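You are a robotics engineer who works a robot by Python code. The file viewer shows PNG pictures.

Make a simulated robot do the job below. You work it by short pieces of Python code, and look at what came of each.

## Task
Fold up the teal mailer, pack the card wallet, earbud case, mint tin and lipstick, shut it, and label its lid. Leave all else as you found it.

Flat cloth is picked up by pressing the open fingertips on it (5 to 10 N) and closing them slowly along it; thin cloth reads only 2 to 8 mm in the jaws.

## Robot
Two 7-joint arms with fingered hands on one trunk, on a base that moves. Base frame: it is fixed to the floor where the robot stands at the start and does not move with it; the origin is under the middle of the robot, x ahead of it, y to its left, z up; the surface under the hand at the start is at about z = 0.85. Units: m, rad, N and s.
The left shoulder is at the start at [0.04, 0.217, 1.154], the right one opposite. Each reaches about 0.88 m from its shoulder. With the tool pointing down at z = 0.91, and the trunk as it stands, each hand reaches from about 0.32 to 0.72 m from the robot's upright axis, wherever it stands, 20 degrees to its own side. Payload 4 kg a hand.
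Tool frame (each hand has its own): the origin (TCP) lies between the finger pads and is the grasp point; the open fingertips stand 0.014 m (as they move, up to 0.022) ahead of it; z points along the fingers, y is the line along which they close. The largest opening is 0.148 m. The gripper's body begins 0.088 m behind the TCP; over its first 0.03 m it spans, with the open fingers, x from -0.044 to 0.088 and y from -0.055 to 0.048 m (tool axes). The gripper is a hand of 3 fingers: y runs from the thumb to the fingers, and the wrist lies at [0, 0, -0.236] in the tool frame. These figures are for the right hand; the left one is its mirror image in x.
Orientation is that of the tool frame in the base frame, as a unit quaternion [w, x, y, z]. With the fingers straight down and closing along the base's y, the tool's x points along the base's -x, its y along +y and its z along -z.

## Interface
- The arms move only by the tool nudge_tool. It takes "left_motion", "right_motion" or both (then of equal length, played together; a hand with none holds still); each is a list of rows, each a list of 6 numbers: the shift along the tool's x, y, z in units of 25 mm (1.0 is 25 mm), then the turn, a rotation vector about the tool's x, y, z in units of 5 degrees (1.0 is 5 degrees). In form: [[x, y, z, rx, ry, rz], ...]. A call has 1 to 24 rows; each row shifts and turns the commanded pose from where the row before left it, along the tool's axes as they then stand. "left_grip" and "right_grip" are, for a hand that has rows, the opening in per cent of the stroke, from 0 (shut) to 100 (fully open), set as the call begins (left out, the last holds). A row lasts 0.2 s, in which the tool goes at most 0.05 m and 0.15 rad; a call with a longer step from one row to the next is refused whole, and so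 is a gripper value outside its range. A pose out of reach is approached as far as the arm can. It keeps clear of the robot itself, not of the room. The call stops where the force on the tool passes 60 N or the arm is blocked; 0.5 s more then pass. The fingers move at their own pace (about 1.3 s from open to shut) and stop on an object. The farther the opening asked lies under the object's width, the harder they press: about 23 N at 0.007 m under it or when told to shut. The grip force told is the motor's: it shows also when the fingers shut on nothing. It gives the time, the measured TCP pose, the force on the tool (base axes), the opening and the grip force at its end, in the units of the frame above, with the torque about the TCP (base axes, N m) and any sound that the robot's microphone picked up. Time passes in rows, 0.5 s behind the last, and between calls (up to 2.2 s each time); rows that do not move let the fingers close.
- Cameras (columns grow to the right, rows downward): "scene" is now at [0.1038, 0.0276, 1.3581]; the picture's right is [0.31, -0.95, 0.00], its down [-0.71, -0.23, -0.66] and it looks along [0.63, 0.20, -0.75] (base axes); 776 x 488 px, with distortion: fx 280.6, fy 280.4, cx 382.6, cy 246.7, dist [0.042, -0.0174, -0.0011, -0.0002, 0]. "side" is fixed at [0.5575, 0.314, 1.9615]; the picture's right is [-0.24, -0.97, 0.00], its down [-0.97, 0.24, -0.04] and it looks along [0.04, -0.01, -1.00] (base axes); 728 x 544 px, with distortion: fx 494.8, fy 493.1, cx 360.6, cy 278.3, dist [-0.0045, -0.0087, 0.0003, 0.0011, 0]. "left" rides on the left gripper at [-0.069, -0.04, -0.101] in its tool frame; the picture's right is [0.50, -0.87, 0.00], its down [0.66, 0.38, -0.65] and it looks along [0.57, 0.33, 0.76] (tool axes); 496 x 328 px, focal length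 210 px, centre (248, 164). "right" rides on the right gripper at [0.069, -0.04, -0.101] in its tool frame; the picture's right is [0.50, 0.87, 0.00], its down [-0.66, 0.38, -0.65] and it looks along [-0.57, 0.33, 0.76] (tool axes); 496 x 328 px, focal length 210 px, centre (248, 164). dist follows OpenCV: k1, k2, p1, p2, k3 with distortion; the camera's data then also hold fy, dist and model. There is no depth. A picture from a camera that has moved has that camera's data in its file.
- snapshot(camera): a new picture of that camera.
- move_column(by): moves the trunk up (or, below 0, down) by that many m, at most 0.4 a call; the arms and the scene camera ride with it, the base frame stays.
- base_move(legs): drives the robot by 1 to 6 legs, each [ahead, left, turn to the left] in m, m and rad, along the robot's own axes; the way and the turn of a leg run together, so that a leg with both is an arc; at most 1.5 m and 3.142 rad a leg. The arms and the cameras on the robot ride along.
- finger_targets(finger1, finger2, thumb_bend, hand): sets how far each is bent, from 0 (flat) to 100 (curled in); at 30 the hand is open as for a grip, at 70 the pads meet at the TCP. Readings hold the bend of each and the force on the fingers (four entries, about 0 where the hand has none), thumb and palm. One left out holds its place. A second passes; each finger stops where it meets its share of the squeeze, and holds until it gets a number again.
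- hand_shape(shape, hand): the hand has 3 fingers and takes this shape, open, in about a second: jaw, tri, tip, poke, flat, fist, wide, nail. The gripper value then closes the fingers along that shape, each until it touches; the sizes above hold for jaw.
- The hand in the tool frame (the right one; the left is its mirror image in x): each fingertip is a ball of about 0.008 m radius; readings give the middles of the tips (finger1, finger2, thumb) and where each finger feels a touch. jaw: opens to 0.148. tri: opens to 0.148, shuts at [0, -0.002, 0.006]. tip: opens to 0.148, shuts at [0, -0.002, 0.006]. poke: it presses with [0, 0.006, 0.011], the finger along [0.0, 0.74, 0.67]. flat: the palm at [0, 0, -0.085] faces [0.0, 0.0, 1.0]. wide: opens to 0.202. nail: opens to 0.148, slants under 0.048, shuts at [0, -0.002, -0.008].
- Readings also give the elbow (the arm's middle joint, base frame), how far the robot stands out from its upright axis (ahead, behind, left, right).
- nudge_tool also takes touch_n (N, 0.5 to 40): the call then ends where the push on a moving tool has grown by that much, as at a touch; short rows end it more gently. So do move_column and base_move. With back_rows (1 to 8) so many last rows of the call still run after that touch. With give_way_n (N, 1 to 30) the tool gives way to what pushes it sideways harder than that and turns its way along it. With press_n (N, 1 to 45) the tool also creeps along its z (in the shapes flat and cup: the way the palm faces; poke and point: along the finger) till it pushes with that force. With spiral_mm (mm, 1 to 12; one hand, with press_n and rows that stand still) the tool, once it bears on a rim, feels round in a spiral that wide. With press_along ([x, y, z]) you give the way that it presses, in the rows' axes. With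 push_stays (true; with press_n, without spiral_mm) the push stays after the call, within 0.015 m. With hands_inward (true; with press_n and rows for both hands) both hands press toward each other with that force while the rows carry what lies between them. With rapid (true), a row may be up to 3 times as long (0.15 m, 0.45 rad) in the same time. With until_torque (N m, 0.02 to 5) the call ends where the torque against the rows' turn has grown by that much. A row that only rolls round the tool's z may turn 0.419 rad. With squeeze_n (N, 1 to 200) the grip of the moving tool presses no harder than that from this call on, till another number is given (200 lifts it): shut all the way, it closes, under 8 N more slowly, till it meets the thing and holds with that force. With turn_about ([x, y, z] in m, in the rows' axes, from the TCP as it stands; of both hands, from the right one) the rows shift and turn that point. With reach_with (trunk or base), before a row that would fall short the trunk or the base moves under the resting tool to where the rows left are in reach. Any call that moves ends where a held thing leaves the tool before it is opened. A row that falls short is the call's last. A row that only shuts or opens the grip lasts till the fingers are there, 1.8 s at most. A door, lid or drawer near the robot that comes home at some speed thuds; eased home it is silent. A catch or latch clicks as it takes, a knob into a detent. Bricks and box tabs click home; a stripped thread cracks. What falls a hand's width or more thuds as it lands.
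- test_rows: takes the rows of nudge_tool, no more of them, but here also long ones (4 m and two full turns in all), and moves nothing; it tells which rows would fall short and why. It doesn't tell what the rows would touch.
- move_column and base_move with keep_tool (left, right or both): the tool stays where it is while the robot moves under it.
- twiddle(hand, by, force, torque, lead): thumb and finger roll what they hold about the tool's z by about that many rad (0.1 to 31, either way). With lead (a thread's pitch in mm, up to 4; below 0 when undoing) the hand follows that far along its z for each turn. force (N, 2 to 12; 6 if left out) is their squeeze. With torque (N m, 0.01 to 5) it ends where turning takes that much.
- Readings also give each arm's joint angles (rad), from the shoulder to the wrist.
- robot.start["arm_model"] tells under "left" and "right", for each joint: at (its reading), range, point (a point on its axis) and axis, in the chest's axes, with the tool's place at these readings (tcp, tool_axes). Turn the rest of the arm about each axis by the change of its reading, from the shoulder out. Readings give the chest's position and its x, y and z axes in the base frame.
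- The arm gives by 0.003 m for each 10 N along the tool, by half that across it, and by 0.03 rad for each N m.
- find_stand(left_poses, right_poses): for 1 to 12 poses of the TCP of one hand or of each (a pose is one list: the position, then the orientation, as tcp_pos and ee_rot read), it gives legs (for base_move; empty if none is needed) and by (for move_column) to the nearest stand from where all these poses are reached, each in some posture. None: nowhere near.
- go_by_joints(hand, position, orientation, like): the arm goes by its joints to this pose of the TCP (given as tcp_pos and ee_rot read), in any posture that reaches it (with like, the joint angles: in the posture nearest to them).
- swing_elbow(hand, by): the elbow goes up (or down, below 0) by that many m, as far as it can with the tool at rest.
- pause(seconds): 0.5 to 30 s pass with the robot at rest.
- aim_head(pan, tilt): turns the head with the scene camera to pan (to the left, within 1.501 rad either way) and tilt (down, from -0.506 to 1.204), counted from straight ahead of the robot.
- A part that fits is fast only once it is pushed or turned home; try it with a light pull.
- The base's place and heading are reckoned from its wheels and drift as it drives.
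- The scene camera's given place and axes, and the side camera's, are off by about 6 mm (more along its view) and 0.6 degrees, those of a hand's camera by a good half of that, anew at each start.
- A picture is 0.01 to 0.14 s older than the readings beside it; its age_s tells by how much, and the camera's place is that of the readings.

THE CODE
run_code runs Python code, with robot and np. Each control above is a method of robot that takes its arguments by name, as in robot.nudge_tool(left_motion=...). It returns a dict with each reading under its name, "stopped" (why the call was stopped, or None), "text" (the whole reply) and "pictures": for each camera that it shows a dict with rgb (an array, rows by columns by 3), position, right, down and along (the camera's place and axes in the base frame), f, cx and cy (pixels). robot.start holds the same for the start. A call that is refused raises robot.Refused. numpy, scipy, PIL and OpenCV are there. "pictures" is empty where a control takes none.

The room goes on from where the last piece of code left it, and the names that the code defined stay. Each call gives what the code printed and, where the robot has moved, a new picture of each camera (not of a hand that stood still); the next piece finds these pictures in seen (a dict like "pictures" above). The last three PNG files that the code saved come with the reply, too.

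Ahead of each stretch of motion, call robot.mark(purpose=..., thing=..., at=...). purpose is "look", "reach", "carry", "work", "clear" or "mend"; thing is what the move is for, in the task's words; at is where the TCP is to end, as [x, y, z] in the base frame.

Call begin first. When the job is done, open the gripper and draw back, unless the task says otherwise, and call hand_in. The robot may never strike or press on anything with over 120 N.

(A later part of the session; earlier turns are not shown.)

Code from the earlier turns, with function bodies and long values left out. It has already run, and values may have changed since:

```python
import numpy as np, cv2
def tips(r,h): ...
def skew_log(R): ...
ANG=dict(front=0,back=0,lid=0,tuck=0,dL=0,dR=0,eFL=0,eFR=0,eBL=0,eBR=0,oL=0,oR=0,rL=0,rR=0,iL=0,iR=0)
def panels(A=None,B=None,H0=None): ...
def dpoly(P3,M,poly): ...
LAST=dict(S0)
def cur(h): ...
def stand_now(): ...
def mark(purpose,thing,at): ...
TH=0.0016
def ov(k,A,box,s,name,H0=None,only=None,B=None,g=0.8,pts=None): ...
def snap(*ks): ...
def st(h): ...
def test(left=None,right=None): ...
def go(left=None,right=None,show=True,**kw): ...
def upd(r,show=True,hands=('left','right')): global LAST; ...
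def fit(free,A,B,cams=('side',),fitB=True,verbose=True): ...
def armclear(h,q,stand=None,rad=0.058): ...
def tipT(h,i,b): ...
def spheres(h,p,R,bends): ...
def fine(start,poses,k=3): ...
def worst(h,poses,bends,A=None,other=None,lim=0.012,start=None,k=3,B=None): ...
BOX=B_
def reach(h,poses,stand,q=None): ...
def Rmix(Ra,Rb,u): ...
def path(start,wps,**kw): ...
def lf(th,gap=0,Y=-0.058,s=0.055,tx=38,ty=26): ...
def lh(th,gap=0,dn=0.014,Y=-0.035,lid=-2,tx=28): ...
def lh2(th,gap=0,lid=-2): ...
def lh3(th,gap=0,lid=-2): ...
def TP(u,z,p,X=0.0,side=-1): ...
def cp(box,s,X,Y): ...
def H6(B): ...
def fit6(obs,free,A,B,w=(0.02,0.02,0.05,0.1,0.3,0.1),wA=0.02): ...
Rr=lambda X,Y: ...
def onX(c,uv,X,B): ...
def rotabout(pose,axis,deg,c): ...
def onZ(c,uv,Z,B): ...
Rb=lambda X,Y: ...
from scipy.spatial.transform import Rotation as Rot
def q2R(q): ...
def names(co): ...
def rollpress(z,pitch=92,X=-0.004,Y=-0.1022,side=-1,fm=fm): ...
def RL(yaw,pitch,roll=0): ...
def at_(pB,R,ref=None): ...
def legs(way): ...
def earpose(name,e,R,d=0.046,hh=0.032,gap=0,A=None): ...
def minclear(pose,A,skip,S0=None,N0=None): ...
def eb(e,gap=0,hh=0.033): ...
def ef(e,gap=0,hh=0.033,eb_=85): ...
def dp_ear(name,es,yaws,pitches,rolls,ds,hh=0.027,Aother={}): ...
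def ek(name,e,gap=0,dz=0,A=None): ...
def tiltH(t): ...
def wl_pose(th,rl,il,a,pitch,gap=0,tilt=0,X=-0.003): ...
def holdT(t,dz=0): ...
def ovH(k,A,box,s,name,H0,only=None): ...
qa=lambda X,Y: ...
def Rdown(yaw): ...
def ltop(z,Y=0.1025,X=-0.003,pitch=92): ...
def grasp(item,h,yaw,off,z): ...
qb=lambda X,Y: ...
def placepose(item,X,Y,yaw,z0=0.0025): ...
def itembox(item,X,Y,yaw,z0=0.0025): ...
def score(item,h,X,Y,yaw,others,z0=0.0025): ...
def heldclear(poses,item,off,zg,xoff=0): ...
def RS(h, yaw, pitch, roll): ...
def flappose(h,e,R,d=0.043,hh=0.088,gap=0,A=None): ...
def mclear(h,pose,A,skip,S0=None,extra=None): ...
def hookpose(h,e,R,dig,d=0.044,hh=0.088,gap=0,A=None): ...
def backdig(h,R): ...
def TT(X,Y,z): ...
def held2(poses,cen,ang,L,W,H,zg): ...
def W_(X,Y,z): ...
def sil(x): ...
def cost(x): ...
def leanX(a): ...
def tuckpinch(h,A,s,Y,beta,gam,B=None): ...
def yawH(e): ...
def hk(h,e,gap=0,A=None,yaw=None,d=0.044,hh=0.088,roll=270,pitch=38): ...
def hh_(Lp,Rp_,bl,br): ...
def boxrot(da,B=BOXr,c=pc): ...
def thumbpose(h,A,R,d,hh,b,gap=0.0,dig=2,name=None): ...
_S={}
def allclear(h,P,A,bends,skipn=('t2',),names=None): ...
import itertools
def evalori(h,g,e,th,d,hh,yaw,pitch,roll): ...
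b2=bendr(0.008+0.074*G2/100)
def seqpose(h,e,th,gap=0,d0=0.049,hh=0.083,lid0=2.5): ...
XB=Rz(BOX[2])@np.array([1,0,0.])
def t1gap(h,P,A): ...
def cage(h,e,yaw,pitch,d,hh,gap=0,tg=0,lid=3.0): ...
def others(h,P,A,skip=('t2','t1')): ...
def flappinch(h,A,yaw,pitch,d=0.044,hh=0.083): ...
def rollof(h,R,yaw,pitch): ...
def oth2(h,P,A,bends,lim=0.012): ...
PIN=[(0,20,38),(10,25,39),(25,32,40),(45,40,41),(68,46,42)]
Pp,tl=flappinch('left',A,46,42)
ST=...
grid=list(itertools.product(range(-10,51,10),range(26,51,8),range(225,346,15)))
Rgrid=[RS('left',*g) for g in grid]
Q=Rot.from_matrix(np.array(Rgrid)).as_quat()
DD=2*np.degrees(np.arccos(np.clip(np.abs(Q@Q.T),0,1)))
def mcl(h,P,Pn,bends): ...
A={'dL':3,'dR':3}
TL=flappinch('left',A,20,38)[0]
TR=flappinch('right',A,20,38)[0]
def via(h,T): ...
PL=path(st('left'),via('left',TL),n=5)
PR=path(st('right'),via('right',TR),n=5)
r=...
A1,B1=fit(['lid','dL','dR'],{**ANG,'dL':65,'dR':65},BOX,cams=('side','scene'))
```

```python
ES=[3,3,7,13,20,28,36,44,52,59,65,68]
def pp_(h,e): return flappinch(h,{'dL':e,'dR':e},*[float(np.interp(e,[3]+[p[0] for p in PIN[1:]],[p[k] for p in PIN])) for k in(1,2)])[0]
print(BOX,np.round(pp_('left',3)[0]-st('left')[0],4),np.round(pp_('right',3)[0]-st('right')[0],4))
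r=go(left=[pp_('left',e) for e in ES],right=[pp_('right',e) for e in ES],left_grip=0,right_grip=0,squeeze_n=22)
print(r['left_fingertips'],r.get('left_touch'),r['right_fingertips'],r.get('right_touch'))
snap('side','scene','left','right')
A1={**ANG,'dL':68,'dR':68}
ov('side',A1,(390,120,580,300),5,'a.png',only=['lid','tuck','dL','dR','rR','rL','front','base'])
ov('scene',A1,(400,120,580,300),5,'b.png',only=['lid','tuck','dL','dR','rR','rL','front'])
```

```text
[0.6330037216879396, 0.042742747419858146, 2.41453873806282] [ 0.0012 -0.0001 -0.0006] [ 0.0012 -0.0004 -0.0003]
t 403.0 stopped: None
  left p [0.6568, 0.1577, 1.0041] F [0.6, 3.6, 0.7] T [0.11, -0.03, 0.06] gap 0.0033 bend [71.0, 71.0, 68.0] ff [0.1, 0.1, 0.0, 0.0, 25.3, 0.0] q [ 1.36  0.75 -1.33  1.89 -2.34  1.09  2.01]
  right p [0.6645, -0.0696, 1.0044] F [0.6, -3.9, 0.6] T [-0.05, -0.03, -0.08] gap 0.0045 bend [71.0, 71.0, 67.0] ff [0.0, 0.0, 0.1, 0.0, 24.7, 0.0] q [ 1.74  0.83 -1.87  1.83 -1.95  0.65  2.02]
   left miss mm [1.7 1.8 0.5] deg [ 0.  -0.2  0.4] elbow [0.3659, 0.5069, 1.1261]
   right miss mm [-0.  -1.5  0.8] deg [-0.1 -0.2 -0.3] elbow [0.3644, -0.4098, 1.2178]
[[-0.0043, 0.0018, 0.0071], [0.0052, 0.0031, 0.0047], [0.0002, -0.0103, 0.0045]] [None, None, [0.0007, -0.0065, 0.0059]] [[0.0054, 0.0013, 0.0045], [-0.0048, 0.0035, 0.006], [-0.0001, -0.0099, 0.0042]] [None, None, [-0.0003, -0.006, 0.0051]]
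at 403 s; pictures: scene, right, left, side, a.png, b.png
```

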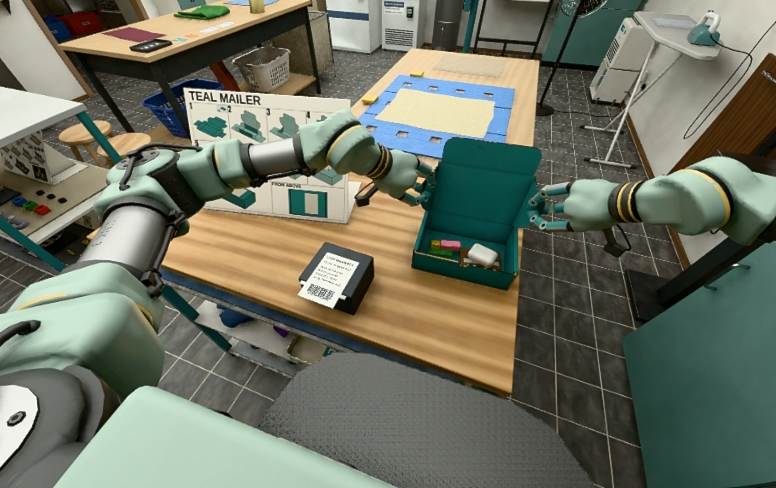

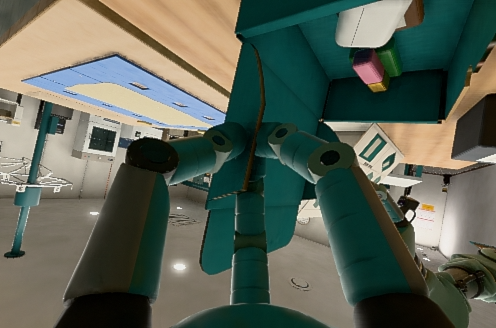

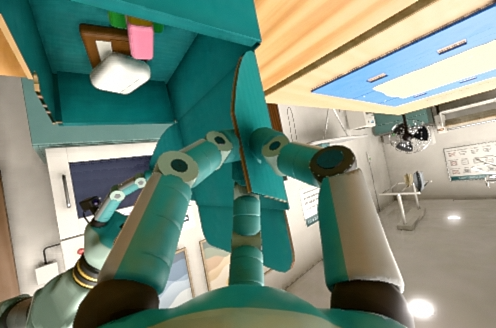

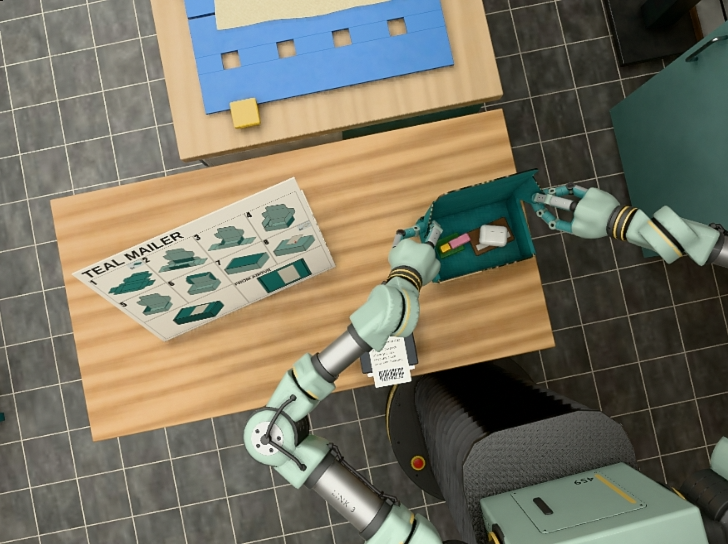

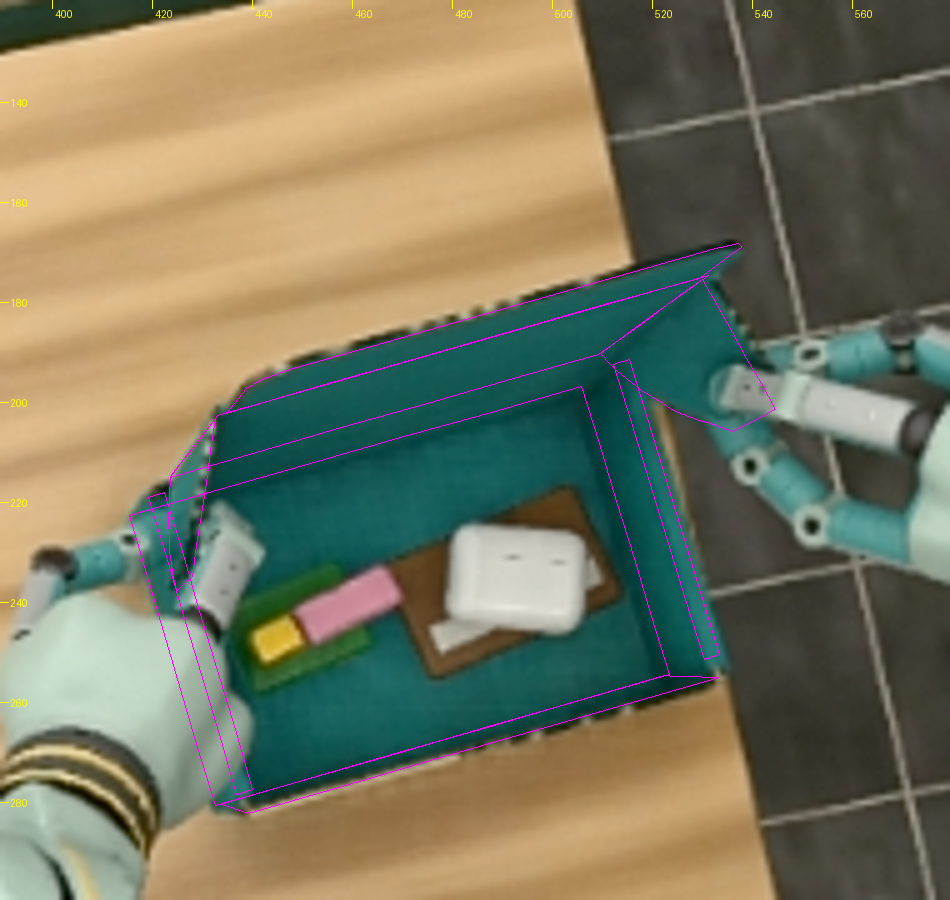

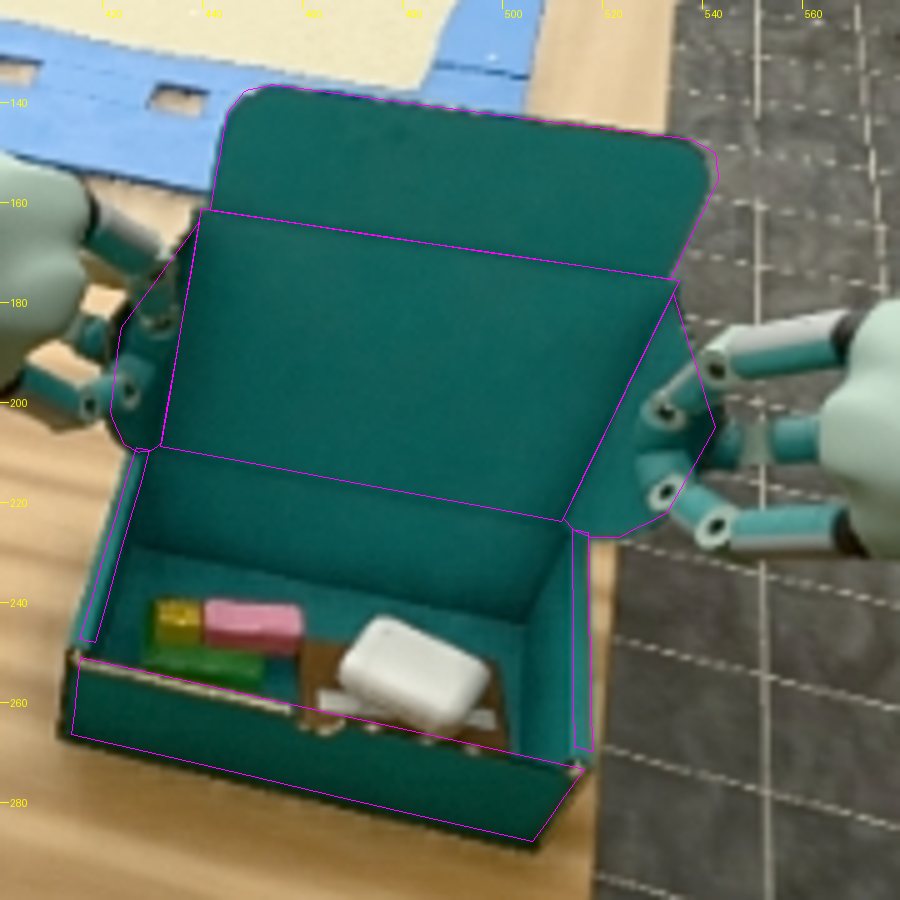

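```python
def pq_(h,e): return flappinch(h,{'dL':e,'dR':e},47,42)[0]
r=go(left=[pq_('left',e) for e in(71,74,76)],right=[pq_('right',e) for e in(71,74,76)],left_grip=0,right_grip=0,squeeze_n=3)
print(r['left_fingertips'],r['right_fingertips'])
print(oth2('left',cur('left'),{'dL':74,'dR':74},[35,35,68],0.02))
for h in('left','right'):
    r=upd(robot.finger_targets(finger1=35,finger2=35,hand=h)); print(r[h+'_fingertips'],r.get(h+'_touch'))
snap('side','scene','left','right')
A1={**ANG,'dL':74,'dR':74}
ov('side',A1,(390,120,580,300),5,'a.png',only=['lid','tuck','dL','dR','rR','rL','front','base'])
ov('scene',A1,(400,120,580,300),5,'b.png',only=['lid','tuck','dL','dR','rR','rL','front'])
```

```text
t 404.3 stopped: None
  left p [0.6535, 0.1528, 1.0043] F [-1.1, 2.1, 1.9] T [0.05, -0.04, 0.02] gap 0.0032 bend [70.0, 70.0, 67.0] ff [0.0, 0.0, 0.0, 0.0, 7.2, 0.0] q [ 1.35  0.74 -1.31  1.91 -2.38  1.13  2.12]
  right p [0.6613, -0.063, 1.0051] F [0.0, -2.7, 0.9] T [-0.06, -0.02, -0.01] gap 0.003 bend [70.0, 71.0, 67.0] ff [0.0, 0.4, 0.0, 0.0, 7.0, 0.0] q [ 1.72  0.83 -1.84  1.86 -2.02  0.68  2.18]
   left miss mm [-0.1  2.9  0.5] deg [ 0.1 -0.2  0. ] elbow [0.3694, 0.4985, 1.1264]
   right miss mm [-1.2 -0.7  1.3] deg [-0.2 -0.1 -0.1] elbow [0.3642, -0.4089, 1.2171]
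[[-0.0053, 0.0026, 0.0071], [0.007, 0.0035, 0.0063], [-0.0006, -0.0112, 0.0062]] [[0.0067, 0.0028, 0.006], [-0.0053, 0.0021, 0.0059], [-0.0005, -0.0122, 0.0055]]
{'t1-lid': 8, 'f1-lid': 13, 't1-tuck': 8, 'f1-tuck': 11, 't2-dL': 0, 'f2-dL': 5}
t 405.8 stopped: None
  left p [0.6535, 0.1512, 1.0043] F [0.4, 2.7, 1.8] T [0.01, -0.01, -0.02] gap 0.0094 bend [64.0, 63.0, 67.0] ff [0.1, 0.0, 0.0, 0.0, 2.2, 0.1] q [ 1.34  0.74 -1.31  1.91 -2.38  1.13  2.12]
  right p [0.6611, -0.063, 1.0051] F [-1.2, -3.4, -0.1] T [-0.04, -0.03, -0.02] gap 0.003 bend [70.0, 70.0, 67.0] ff [0.1, 0.4, 0.1, 0.1, 6.1, 0.0] q [ 1.72  0.83 -1.84  1.86 -2.02  0.68  2.18]
[[-0.0139, 0.0083, 0.0101], [0.0166, 0.0102, 0.0091], [-0.0002, -0.0126, 0.0052]] [None, None, [-0.0004, -0.0061, 0.0066]]
t 407.2 stopped: None
  left p [0.6536, 0.1512, 1.0042] F [1.3, 2.0, 0.4] T [0.06, 0.0, 0.01] gap 0.019 bend [58.0, 55.0, 67.0] ff [0.0, 0.0, 0.0, 0.0, 2.1, 0.0] q [ 1.34  0.74 -1.31  1.91 -2.38  1.13  2.12]
  right p [0.6612, -0.0632, 1.0058] F [0.1, -2.1, 0.2] T [-0.03, -0.04, 0.0] gap 0.0141 bend [62.0, 63.0, 67.0] ff [0.0, 0.0, 0.1, 0.0, 2.2, 0.0] q [ 1.72  0.83 -1.84  1.86 -2.01  0.68  2.17]
[[0.0174, 0.0097, 0.0108], [-0.0142, 0.0082, 0.0107], [-0.0011, -0.0127, 0.0059]] [None, None, [-0.0008, -0.0069, 0.0074]]
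at 407 s; pictures: scene, right, left, side, a.png, b.png
```

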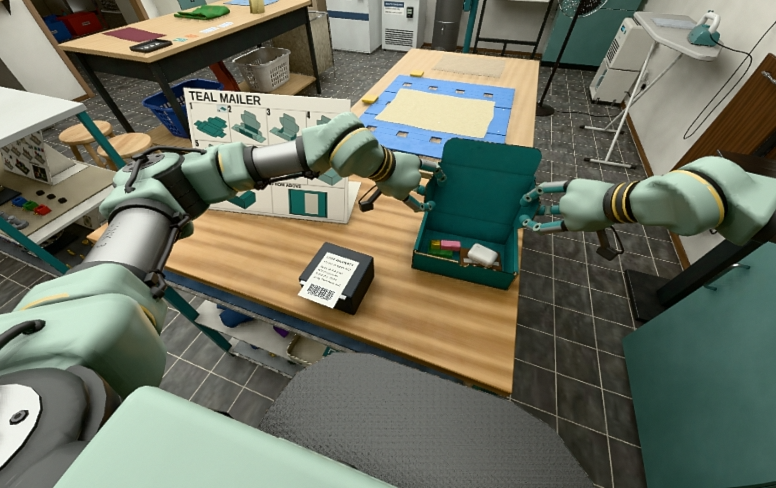

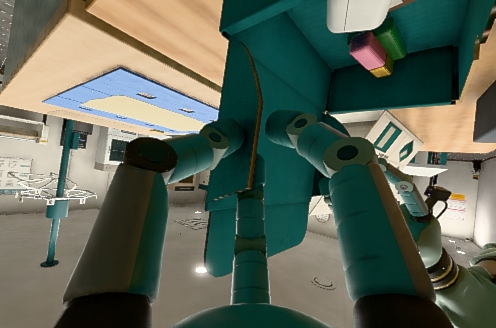

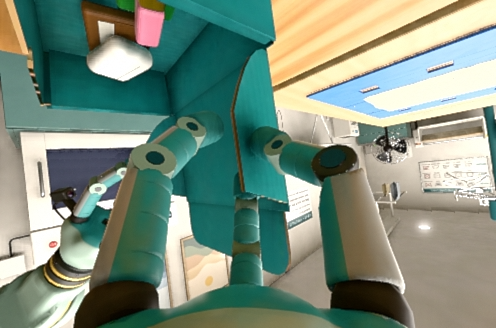

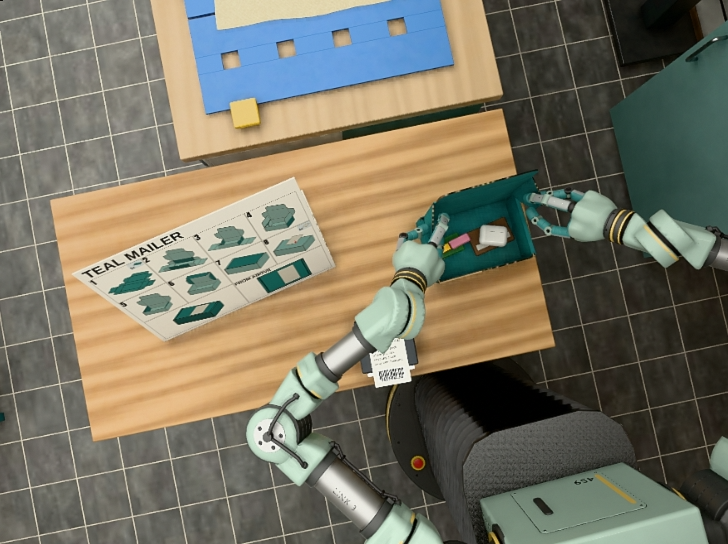

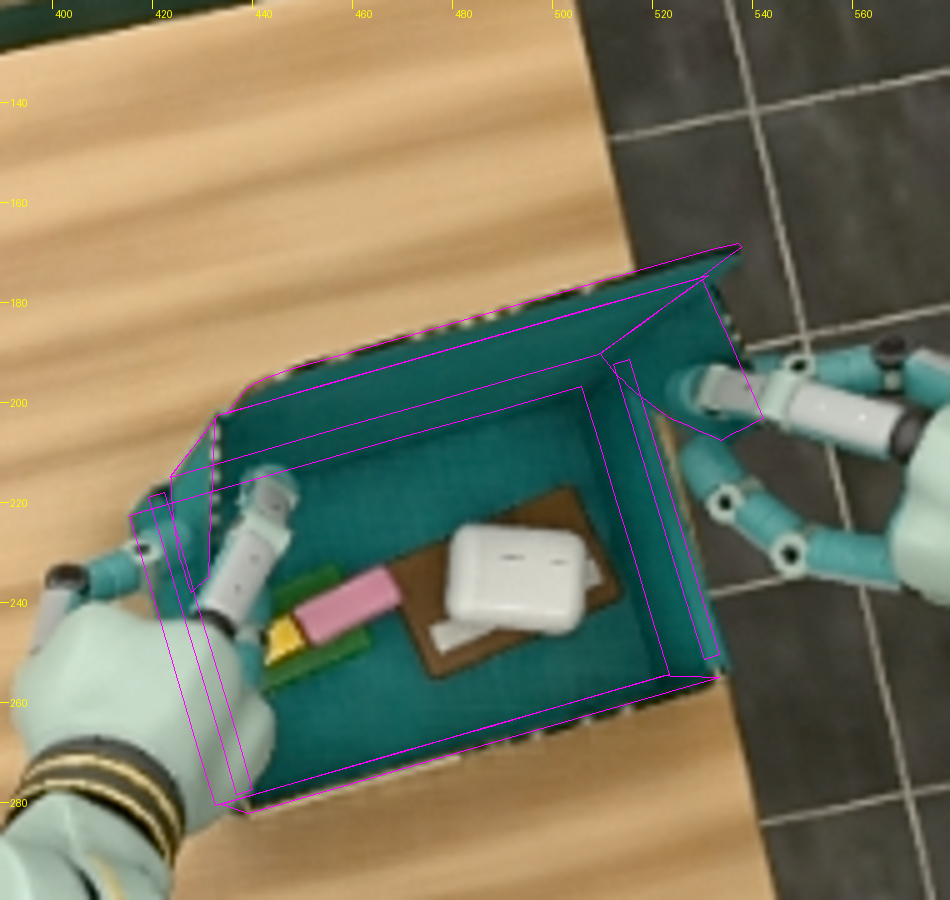

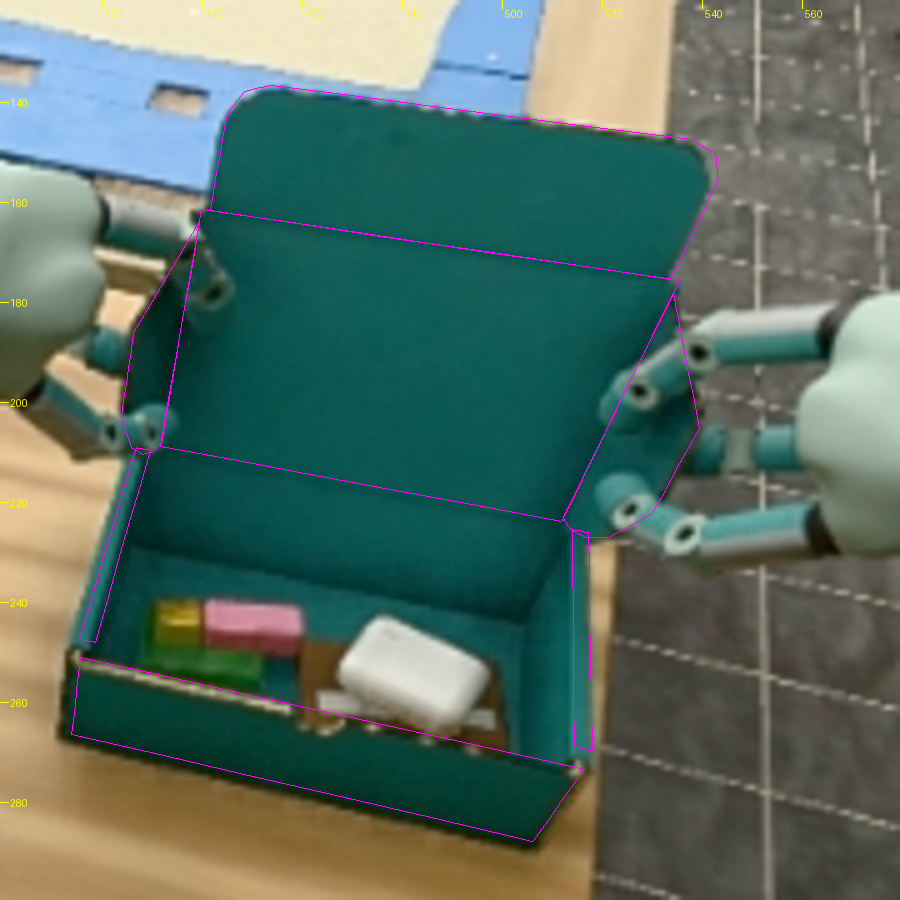

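```python
KF=np.array([(74,0,47,42,289),(80,0,40,42,277),(87,1,35,42,266),(93,3,32,42,256),(98,7,32,42,247),(100,13,31,42,240),(100,20,30,42,236),(100,28,30,42,236),(100,36,30,42,236),(99,43,30,42,236),(98,49,30,42,236),(97,53,30,42,236)],float)
TT_={h:np.array(LAST[h+'_fingertips'][2]) for h in('left','right')}
def rollseq(h,KF,lid0=3.3):
    name='dR' if h=='right' else 'dL'; p,R=cur(h); A={'dL':KF[0,0],'dR':KF[0,0],'lid':lid0+KF[0,1]}
    M=panels(A)[name][0]; loc=M[:3,:3].T@(p+R@TT_[h]-M[:3,3]); print(h,'start',np.round(loc,4)); loc[2]=-0.0085
    Rrel=M[:3,:3].T@R; out=[]; As=[]
    for e,th,yaw,pitch,roll in KF[1:]:
        A={'dL':e,'dR':e,'lid':lid0+th}; M=panels(A)[name][0]; R2=RS(h,yaw,pitch,roll); Rrel2=M[:3,:3].T@R2
        w=skew_log(Rrel2@Rrel.T); loc=loc+0.007*np.cross(w,[0,0,-1.]); Rrel=Rrel2
        out.append((M[:3,3]+M[:3,:3]@loc-R2@TT_[h],R2)); As.append(A)
    print('  end',np.round(loc,4)); return out,As
SL,As=rollseq('left',KF); SR,_=rollseq('right',KF)
for P,Q_,A in zip(SL,SR,As): print(A['dL'],round(A['lid']),{k:v for k,v in oth2('left',P,A,[35,35,67],0.016).items() if k not in('t2-dL','f2-dL')})
print(np.degrees(np.linalg.norm(skew_log(st('left')[1].T@SL[0][1]))),[round(np.degrees(np.linalg.norm(skew_log(a[1].T@b[1]))),1) for a,b in zip(SL[:-1],SL[1:])])
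SLf=fine(st('left'),SL[:5],2)+SL[5:]; SRf=fine(st('right'),SR[:5],2)+SR[5:]
print(test(left=SLf,right=SRf)); o,q=reach('left',SLf,stand_now()); print(np.round(q,2),armclear('left',q))
```

```text
left start [ 0.0419 -0.0823 -0.0076]
  end [ 0.0325 -0.0858 -0.0085]
right start [ 0.0416  0.0828 -0.0079]
  end [ 0.0321  0.0863 -0.0085]
Traceback (most recent call last):
  File "code62", line 5, in spheres
    S,N=_sph0(h,p,R,bends); i=np.where(N=='cam')[0]; S[i[0],3]=0.021; S[i[1],3]=0.014; return S,N
        ~~~~~^^^^^^^^^^^^^
  File "code46", line 10, in spheres
    Cn=chain3(h,i,b)
  File "code46", line 5, in chain3
    r,z=fchain(b,i); return np.outer(r,RAD[h][i])+np.outer(z,[0,0,1])
        ~~~~~~^^^^^
  File "code18", line 8, in fchain
    K=KT if i==2 else KF; ks=sorted(K); V=np.array([K[k] for k in ks])
                             ~~~~~~^^^
ValueError: The truth value of an array with more than one element is ambiguous. Use a.any() or a.all()
at 407 s; pictures: none, as the robot has not moved
```

```python
KEY=KF.copy()
import linecache,re
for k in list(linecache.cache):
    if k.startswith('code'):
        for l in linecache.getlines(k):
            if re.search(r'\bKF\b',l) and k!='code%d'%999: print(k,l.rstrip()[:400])
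```

```text
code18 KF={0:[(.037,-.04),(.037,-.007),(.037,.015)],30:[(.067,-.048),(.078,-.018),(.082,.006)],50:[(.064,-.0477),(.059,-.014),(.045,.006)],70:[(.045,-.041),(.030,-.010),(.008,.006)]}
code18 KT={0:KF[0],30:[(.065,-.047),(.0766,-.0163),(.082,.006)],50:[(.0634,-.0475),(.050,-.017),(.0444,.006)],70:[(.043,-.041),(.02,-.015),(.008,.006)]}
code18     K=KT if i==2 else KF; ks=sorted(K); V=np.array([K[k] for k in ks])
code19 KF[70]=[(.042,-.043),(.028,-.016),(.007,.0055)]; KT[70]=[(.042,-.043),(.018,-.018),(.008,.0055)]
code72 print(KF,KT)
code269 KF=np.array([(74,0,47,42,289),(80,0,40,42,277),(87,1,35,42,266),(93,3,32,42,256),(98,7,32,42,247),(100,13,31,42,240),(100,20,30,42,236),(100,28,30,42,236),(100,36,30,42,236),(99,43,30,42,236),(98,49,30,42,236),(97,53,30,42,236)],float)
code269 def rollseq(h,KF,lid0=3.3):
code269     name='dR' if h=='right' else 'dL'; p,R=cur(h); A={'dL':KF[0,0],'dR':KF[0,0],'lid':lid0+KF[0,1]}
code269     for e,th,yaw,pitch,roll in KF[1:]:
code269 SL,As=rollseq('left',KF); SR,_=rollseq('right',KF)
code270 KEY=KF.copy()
at 407 s; pictures: none, as the robot has not moved
```

```python
KF={0:[(.037,-.04),(.037,-.007),(.037,.015)],30:[(.067,-.048),(.078,-.018),(.082,.006)],50:[(.064,-.0477),(.059,-.014),(.045,.006)],70:[(.042,-.043),(.028,-.016),(.007,.0055)]}
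print(np.abs(spheres('left',np.zeros(3),np.eye(3),[38,38,68])[0]-_S['left',(38,38,68)][0]).max())
for P,Q_,A in zip(SL,SR,As): print(A['dL'],round(A['lid']),{k:v for k,v in oth2('left',P,A,[35,35,67],0.016).items() if k not in('t2-dL','f2-dL')})
print(np.degrees(np.linalg.norm(skew_log(st('left')[1].T@SL[0][1]))),[round(np.degrees(np.linalg.norm(skew_log(a[1].T@b[1]))),1) for a,b in zip(SL[:-1],SL[1:])])
SLf=fine(st('left'),SL[:5],2)+SL[5:]; SRf=fine(st('right'),SR[:5],2)+SR[5:]
print(test(left=SLf,right=SRf)); o,q=reach('left',SLf,stand_now()); print(np.round(q,2),armclear('left',q))
```

```text
0.0
80.0 3 {}
87.0 4 {}
93.0 6 {}
98.0 10 {}
100.0 16 {}
100.0 23 {}
100.0 31 {}
100.0 39 {}
99.0 46 {}
98.0 52 {}
97.0 56 {'t2-oL': 15, 't2-rL': 14}
18.74391068202447 [np.float64(14.8), np.float64(12.2), np.float64(9.0), np.float64(7.7), np.float64(4.7), np.float64(0.0), np.float64(0.0), np.float64(0.0), np.float64(0.0), np.float64(0.0)]
True
[ 1.32  0.83 -1.51  1.91 -2.05  0.79  0.87] (array([0.347, 0.52 , 1.119]), {'table': 189, 'printer': 115, 'label': 114, 'card': 194})
at 407 s; pictures: scene, side
```

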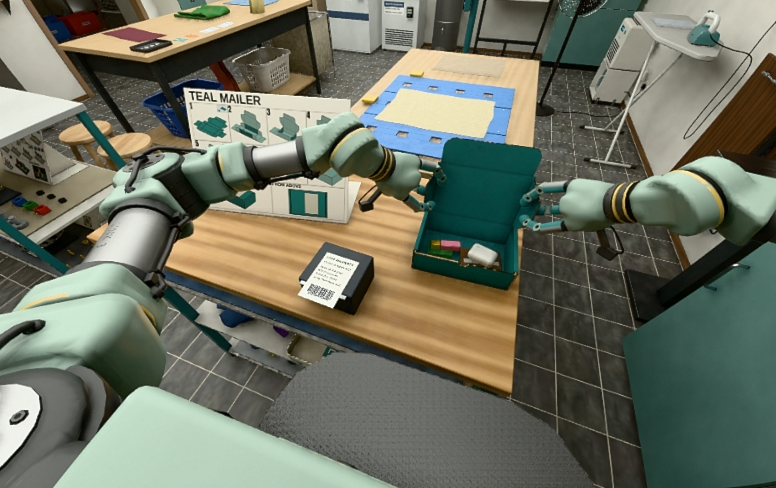

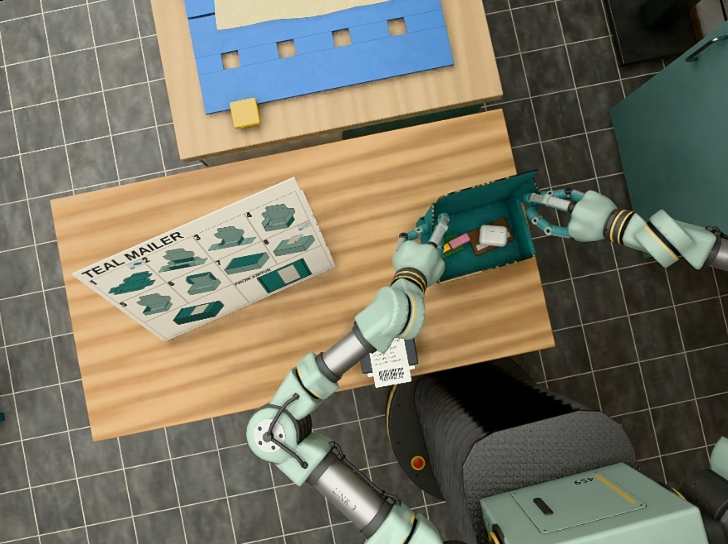

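```python
mark('work','dust flaps and lid of the mailer',SR[-1][0])
r=go(left=fine(st('left'),SL[:1],4),right=fine(st('right'),SR[:1],4),squeeze_n=12)
print(r['left_fingertips'],r['right_fingertips'])
```

```text
t 408.7 stopped: None
  left p [0.6528, 0.1512, 1.0034] F [0.3, 2.9, 1.3] T [0.01, 0.0, 0.0] gap 0.041 bend [47.0, 44.0, 67.0] ff [0.0, 0.0, 0.0, 0.0, 2.1, 0.0] q [ 1.38  0.76 -1.35  1.85 -2.18  1.03  1.71]
  right p [0.6601, -0.0606, 1.005] F [-1.0, -2.0, 0.6] T [-0.06, 0.02, -0.02] gap 0.0415 bend [47.0, 47.0, 67.0] ff [0.0, 0.0, 0.0, 0.0, 2.4, 0.0] q [ 1.73  0.83 -1.86  1.79 -1.72  0.63  1.61]
   left miss mm [0.3 1.7 0.1] deg [-0.1  0.1  0.1] elbow [0.3668, 0.5067, 1.1321]
   right miss mm [0.5 1.2 0.4] deg [0.2 0.2 0.1] elbow [0.3655, -0.4056, 1.2147]
[[-0.0428, 0.025, 0.0108], [0.0478, 0.0282, 0.0107], [0.0007, -0.011, 0.0045]] [[0.0427, 0.0239, 0.0111], [-0.0419, 0.0244, 0.0122], [0.0002, -0.0139, 0.0061]]
at 409 s; pictures: scene, right, left, side
```

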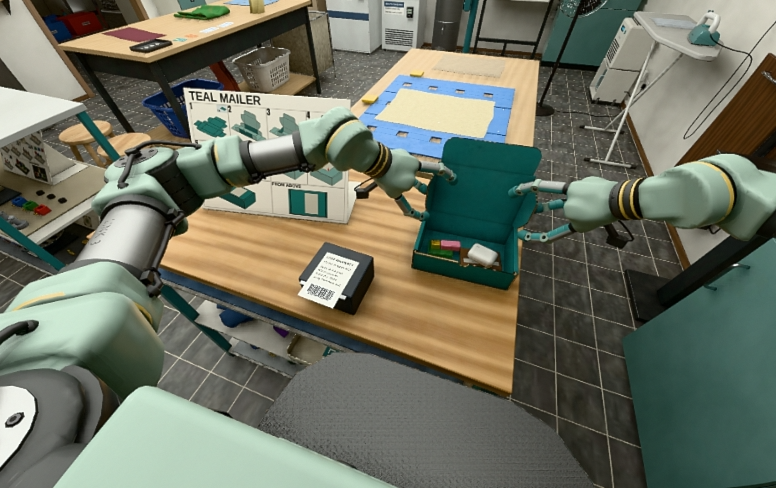

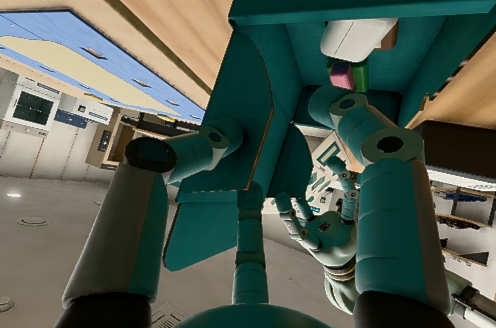

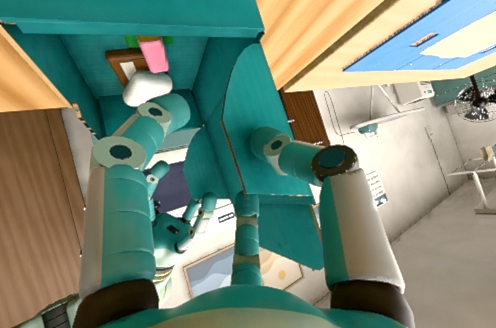

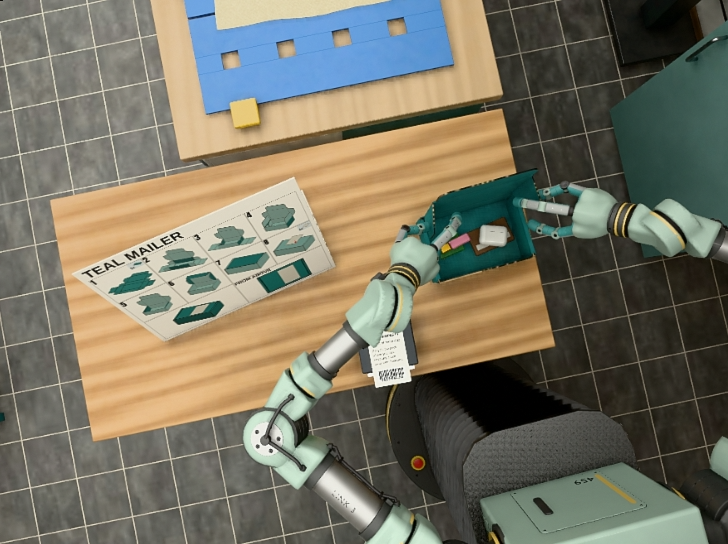

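```python
r=go(left=fine(st('left'),SL[1:5],2),right=fine(st('right'),SR[1:5],2))
print(r['left_fingertips'],r['right_fingertips'])
snap('side','scene','left','right')
A1=As[4]
ov('side',A1,(390,120,580,300),5,'a.png',only=['lid','tuck','dL','dR','rR','rL','front','base'])
ov('left',A1,(100,0,420,260),3,'b.png',only=['lid','tuck','dL','rL'])
ov('right',A1,(80,0,400,260),3,'c.png',only=['lid','tuck','dR','rR'])
```

```text
t 410.8 stopped: None
  left p [0.6356, 0.1426, 0.9914] F [-0.6, 1.8, 0.7] T [-0.02, -0.04, 0.06] gap 0.0631 bend [35.0, 35.0, 67.0] ff [0.0, 0.1, 0.1, 0.0, 1.6, 0.0] q [ 1.41  0.77 -1.44  1.82 -1.96  0.92  0.86]
  right p [0.6435, -0.0584, 0.9905] F [0.9, -1.2, 0.0] T [0.01, -0.01, -0.07] gap 0.0654 bend [35.0, 36.0, 67.0] ff [0.0, 0.0, 0.1, 0.0, 2.1, 0.0] q [ 1.64  0.85 -1.78  1.76 -1.52  0.67  0.6 ]
   left miss mm [-1.2 -0.2  1.2] deg [0.1 0.2 0.1] elbow [0.3632, 0.5087, 1.1408]
   right miss mm [ 0.1 -0.7 -0.3] deg [ 0.2  0.  -0.2] elbow [0.3625, -0.4144, 1.1954]
[[-0.0622, 0.0365, 0.0065], [0.063, 0.036, 0.006], [0.0004, -0.0101, 0.0043]] [[0.0626, 0.0358, 0.0067], [-0.0608, 0.0356, 0.0077], [0.0005, -0.0136, 0.0057]]
at 411 s; pictures: scene, right, left, side, a.png, b.png, c.png
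```

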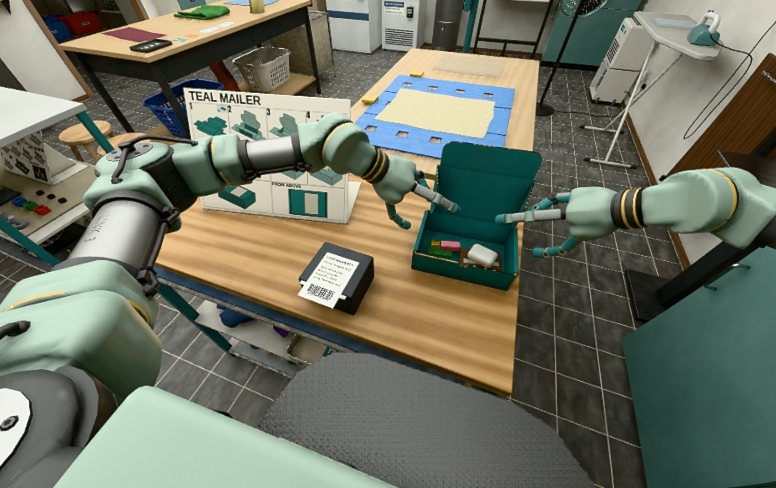

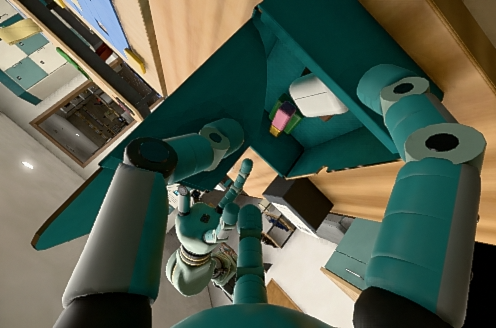

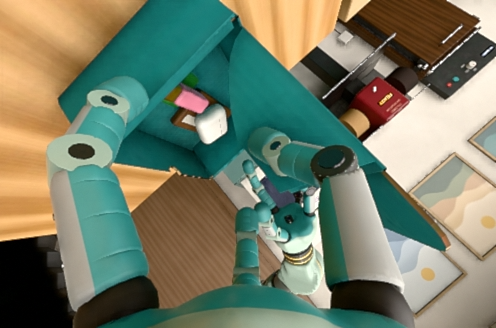

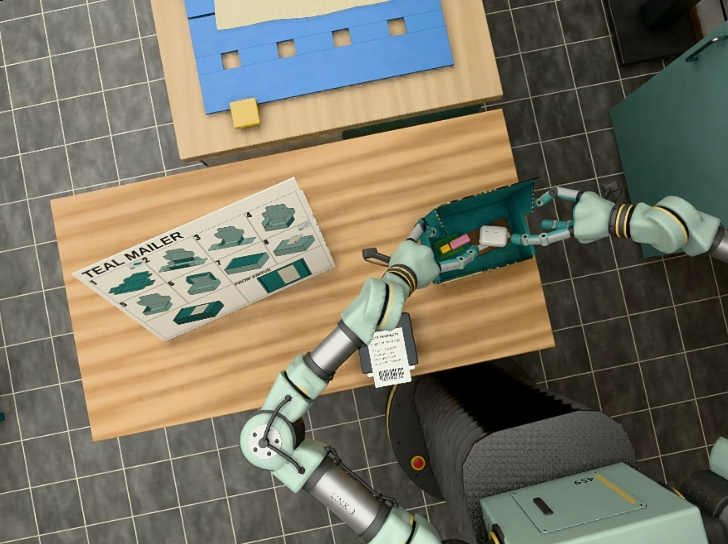

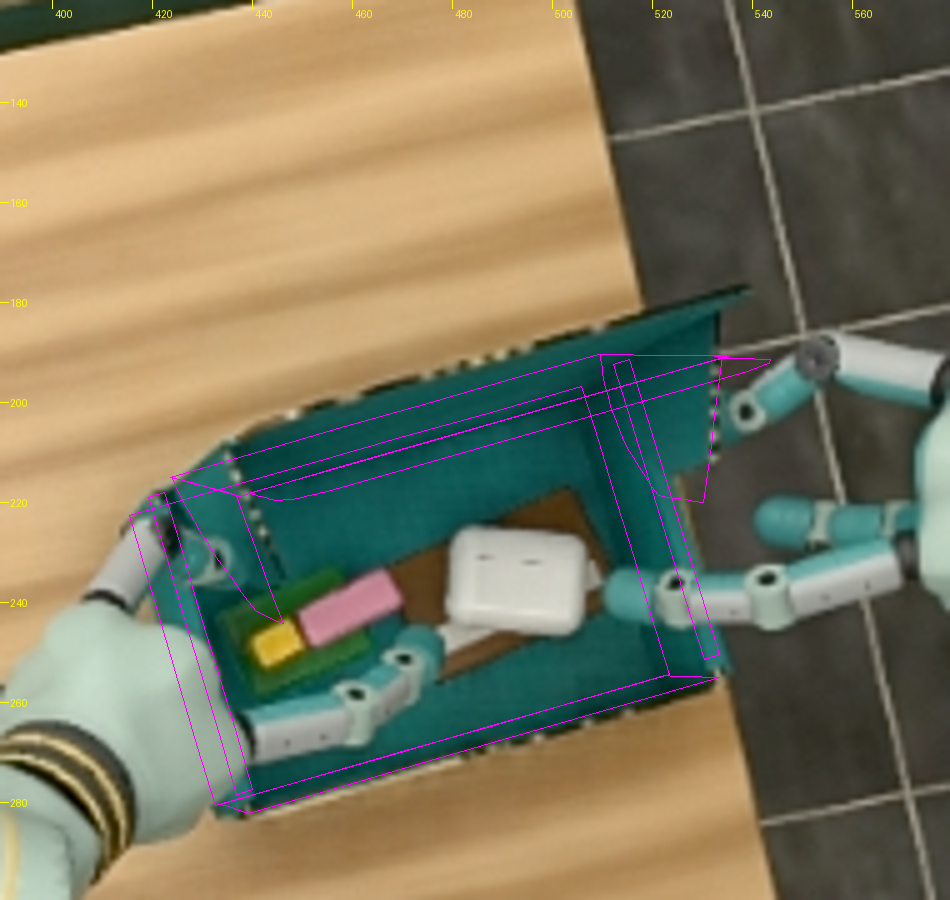

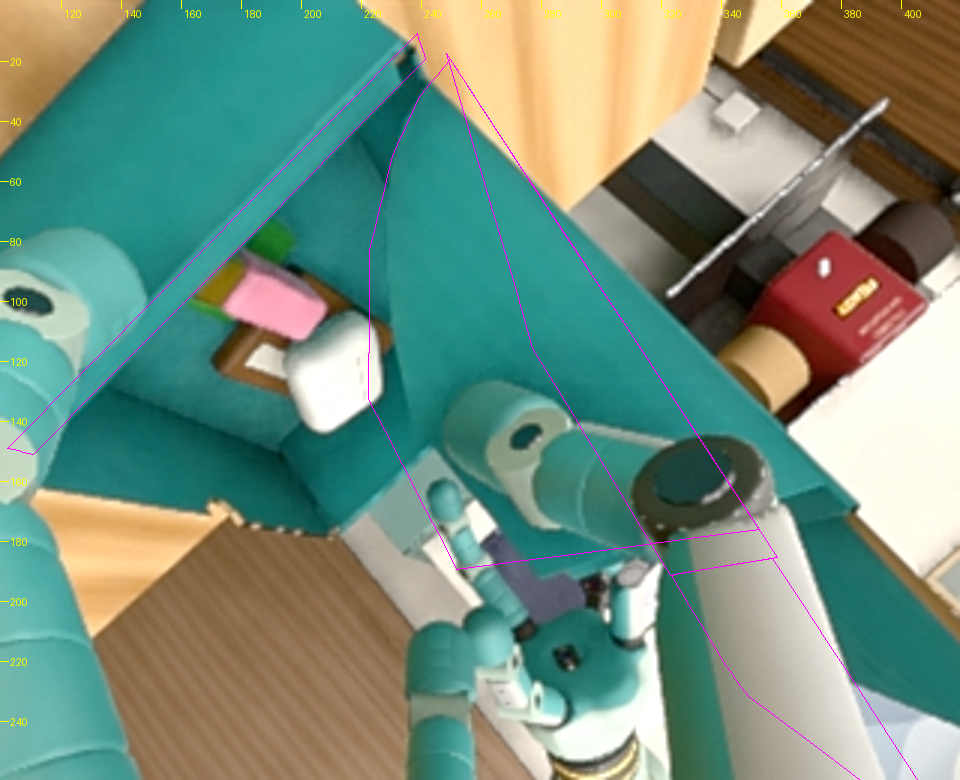

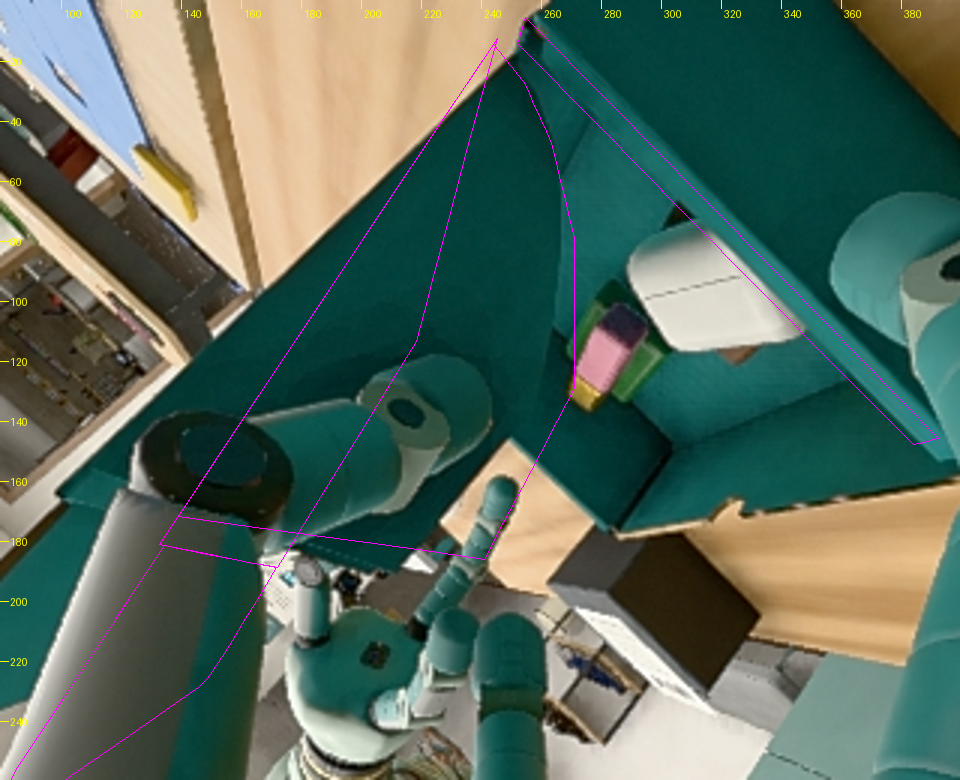

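```python
A1,B1=fit(['back','lid','dL','dR'],{**ANG,'dL':100,'dR':98,'lid':5,'back':90},BOX,cams=('side','scene'))
for h in('left','right'):
    nm='dL' if h=='left' else 'dR'; M,_=panels(A1,B1)[nm]; print(h,np.round(M[:3,:3].T@(tips(LAST,h)[2]-M[:3,3]),4),LAST.get(h+'_touch'))
ov('side',A1,(390,120,580,300),5,'a.png',B=B1,only=['lid','tuck','dL','dR','rR','rL','front','base'])
ov('left',A1,(100,0,460,280),2.8,'b.png',B=B1,only=['lid','tuck','dL','rL'])
ov('right',A1,(20,0,380,280),2.8,'c.png',B=B1,only=['lid','tuck','dR','rR'])
```

```text
box [0.6315 0.0439 2.172 ] {'front': 84.0, 'back': 91.5, 'lid': 1.7, 'tuck': 0.0, 'dL': 100.0, 'dR': 100.9, 'eFL': 90.0, 'eFR': 90.0, 'eBL': 90.0, 'eBR': 90.0, 'oL': 90.0, 'oR': 90.0, 'rL': 90.0, 'rR': 90.0, 'iL': 90.0, 'iR': 90.0}
left [ 0.0429 -0.0783 -0.0092] [None, None, [0.0055, -0.0119, 0.0144]]
right [ 0.0379  0.077  -0.0135] [None, None, [-0.0051, -0.0141, 0.0151]]
at 411 s; pictures: a.png, b.png, c.png
```

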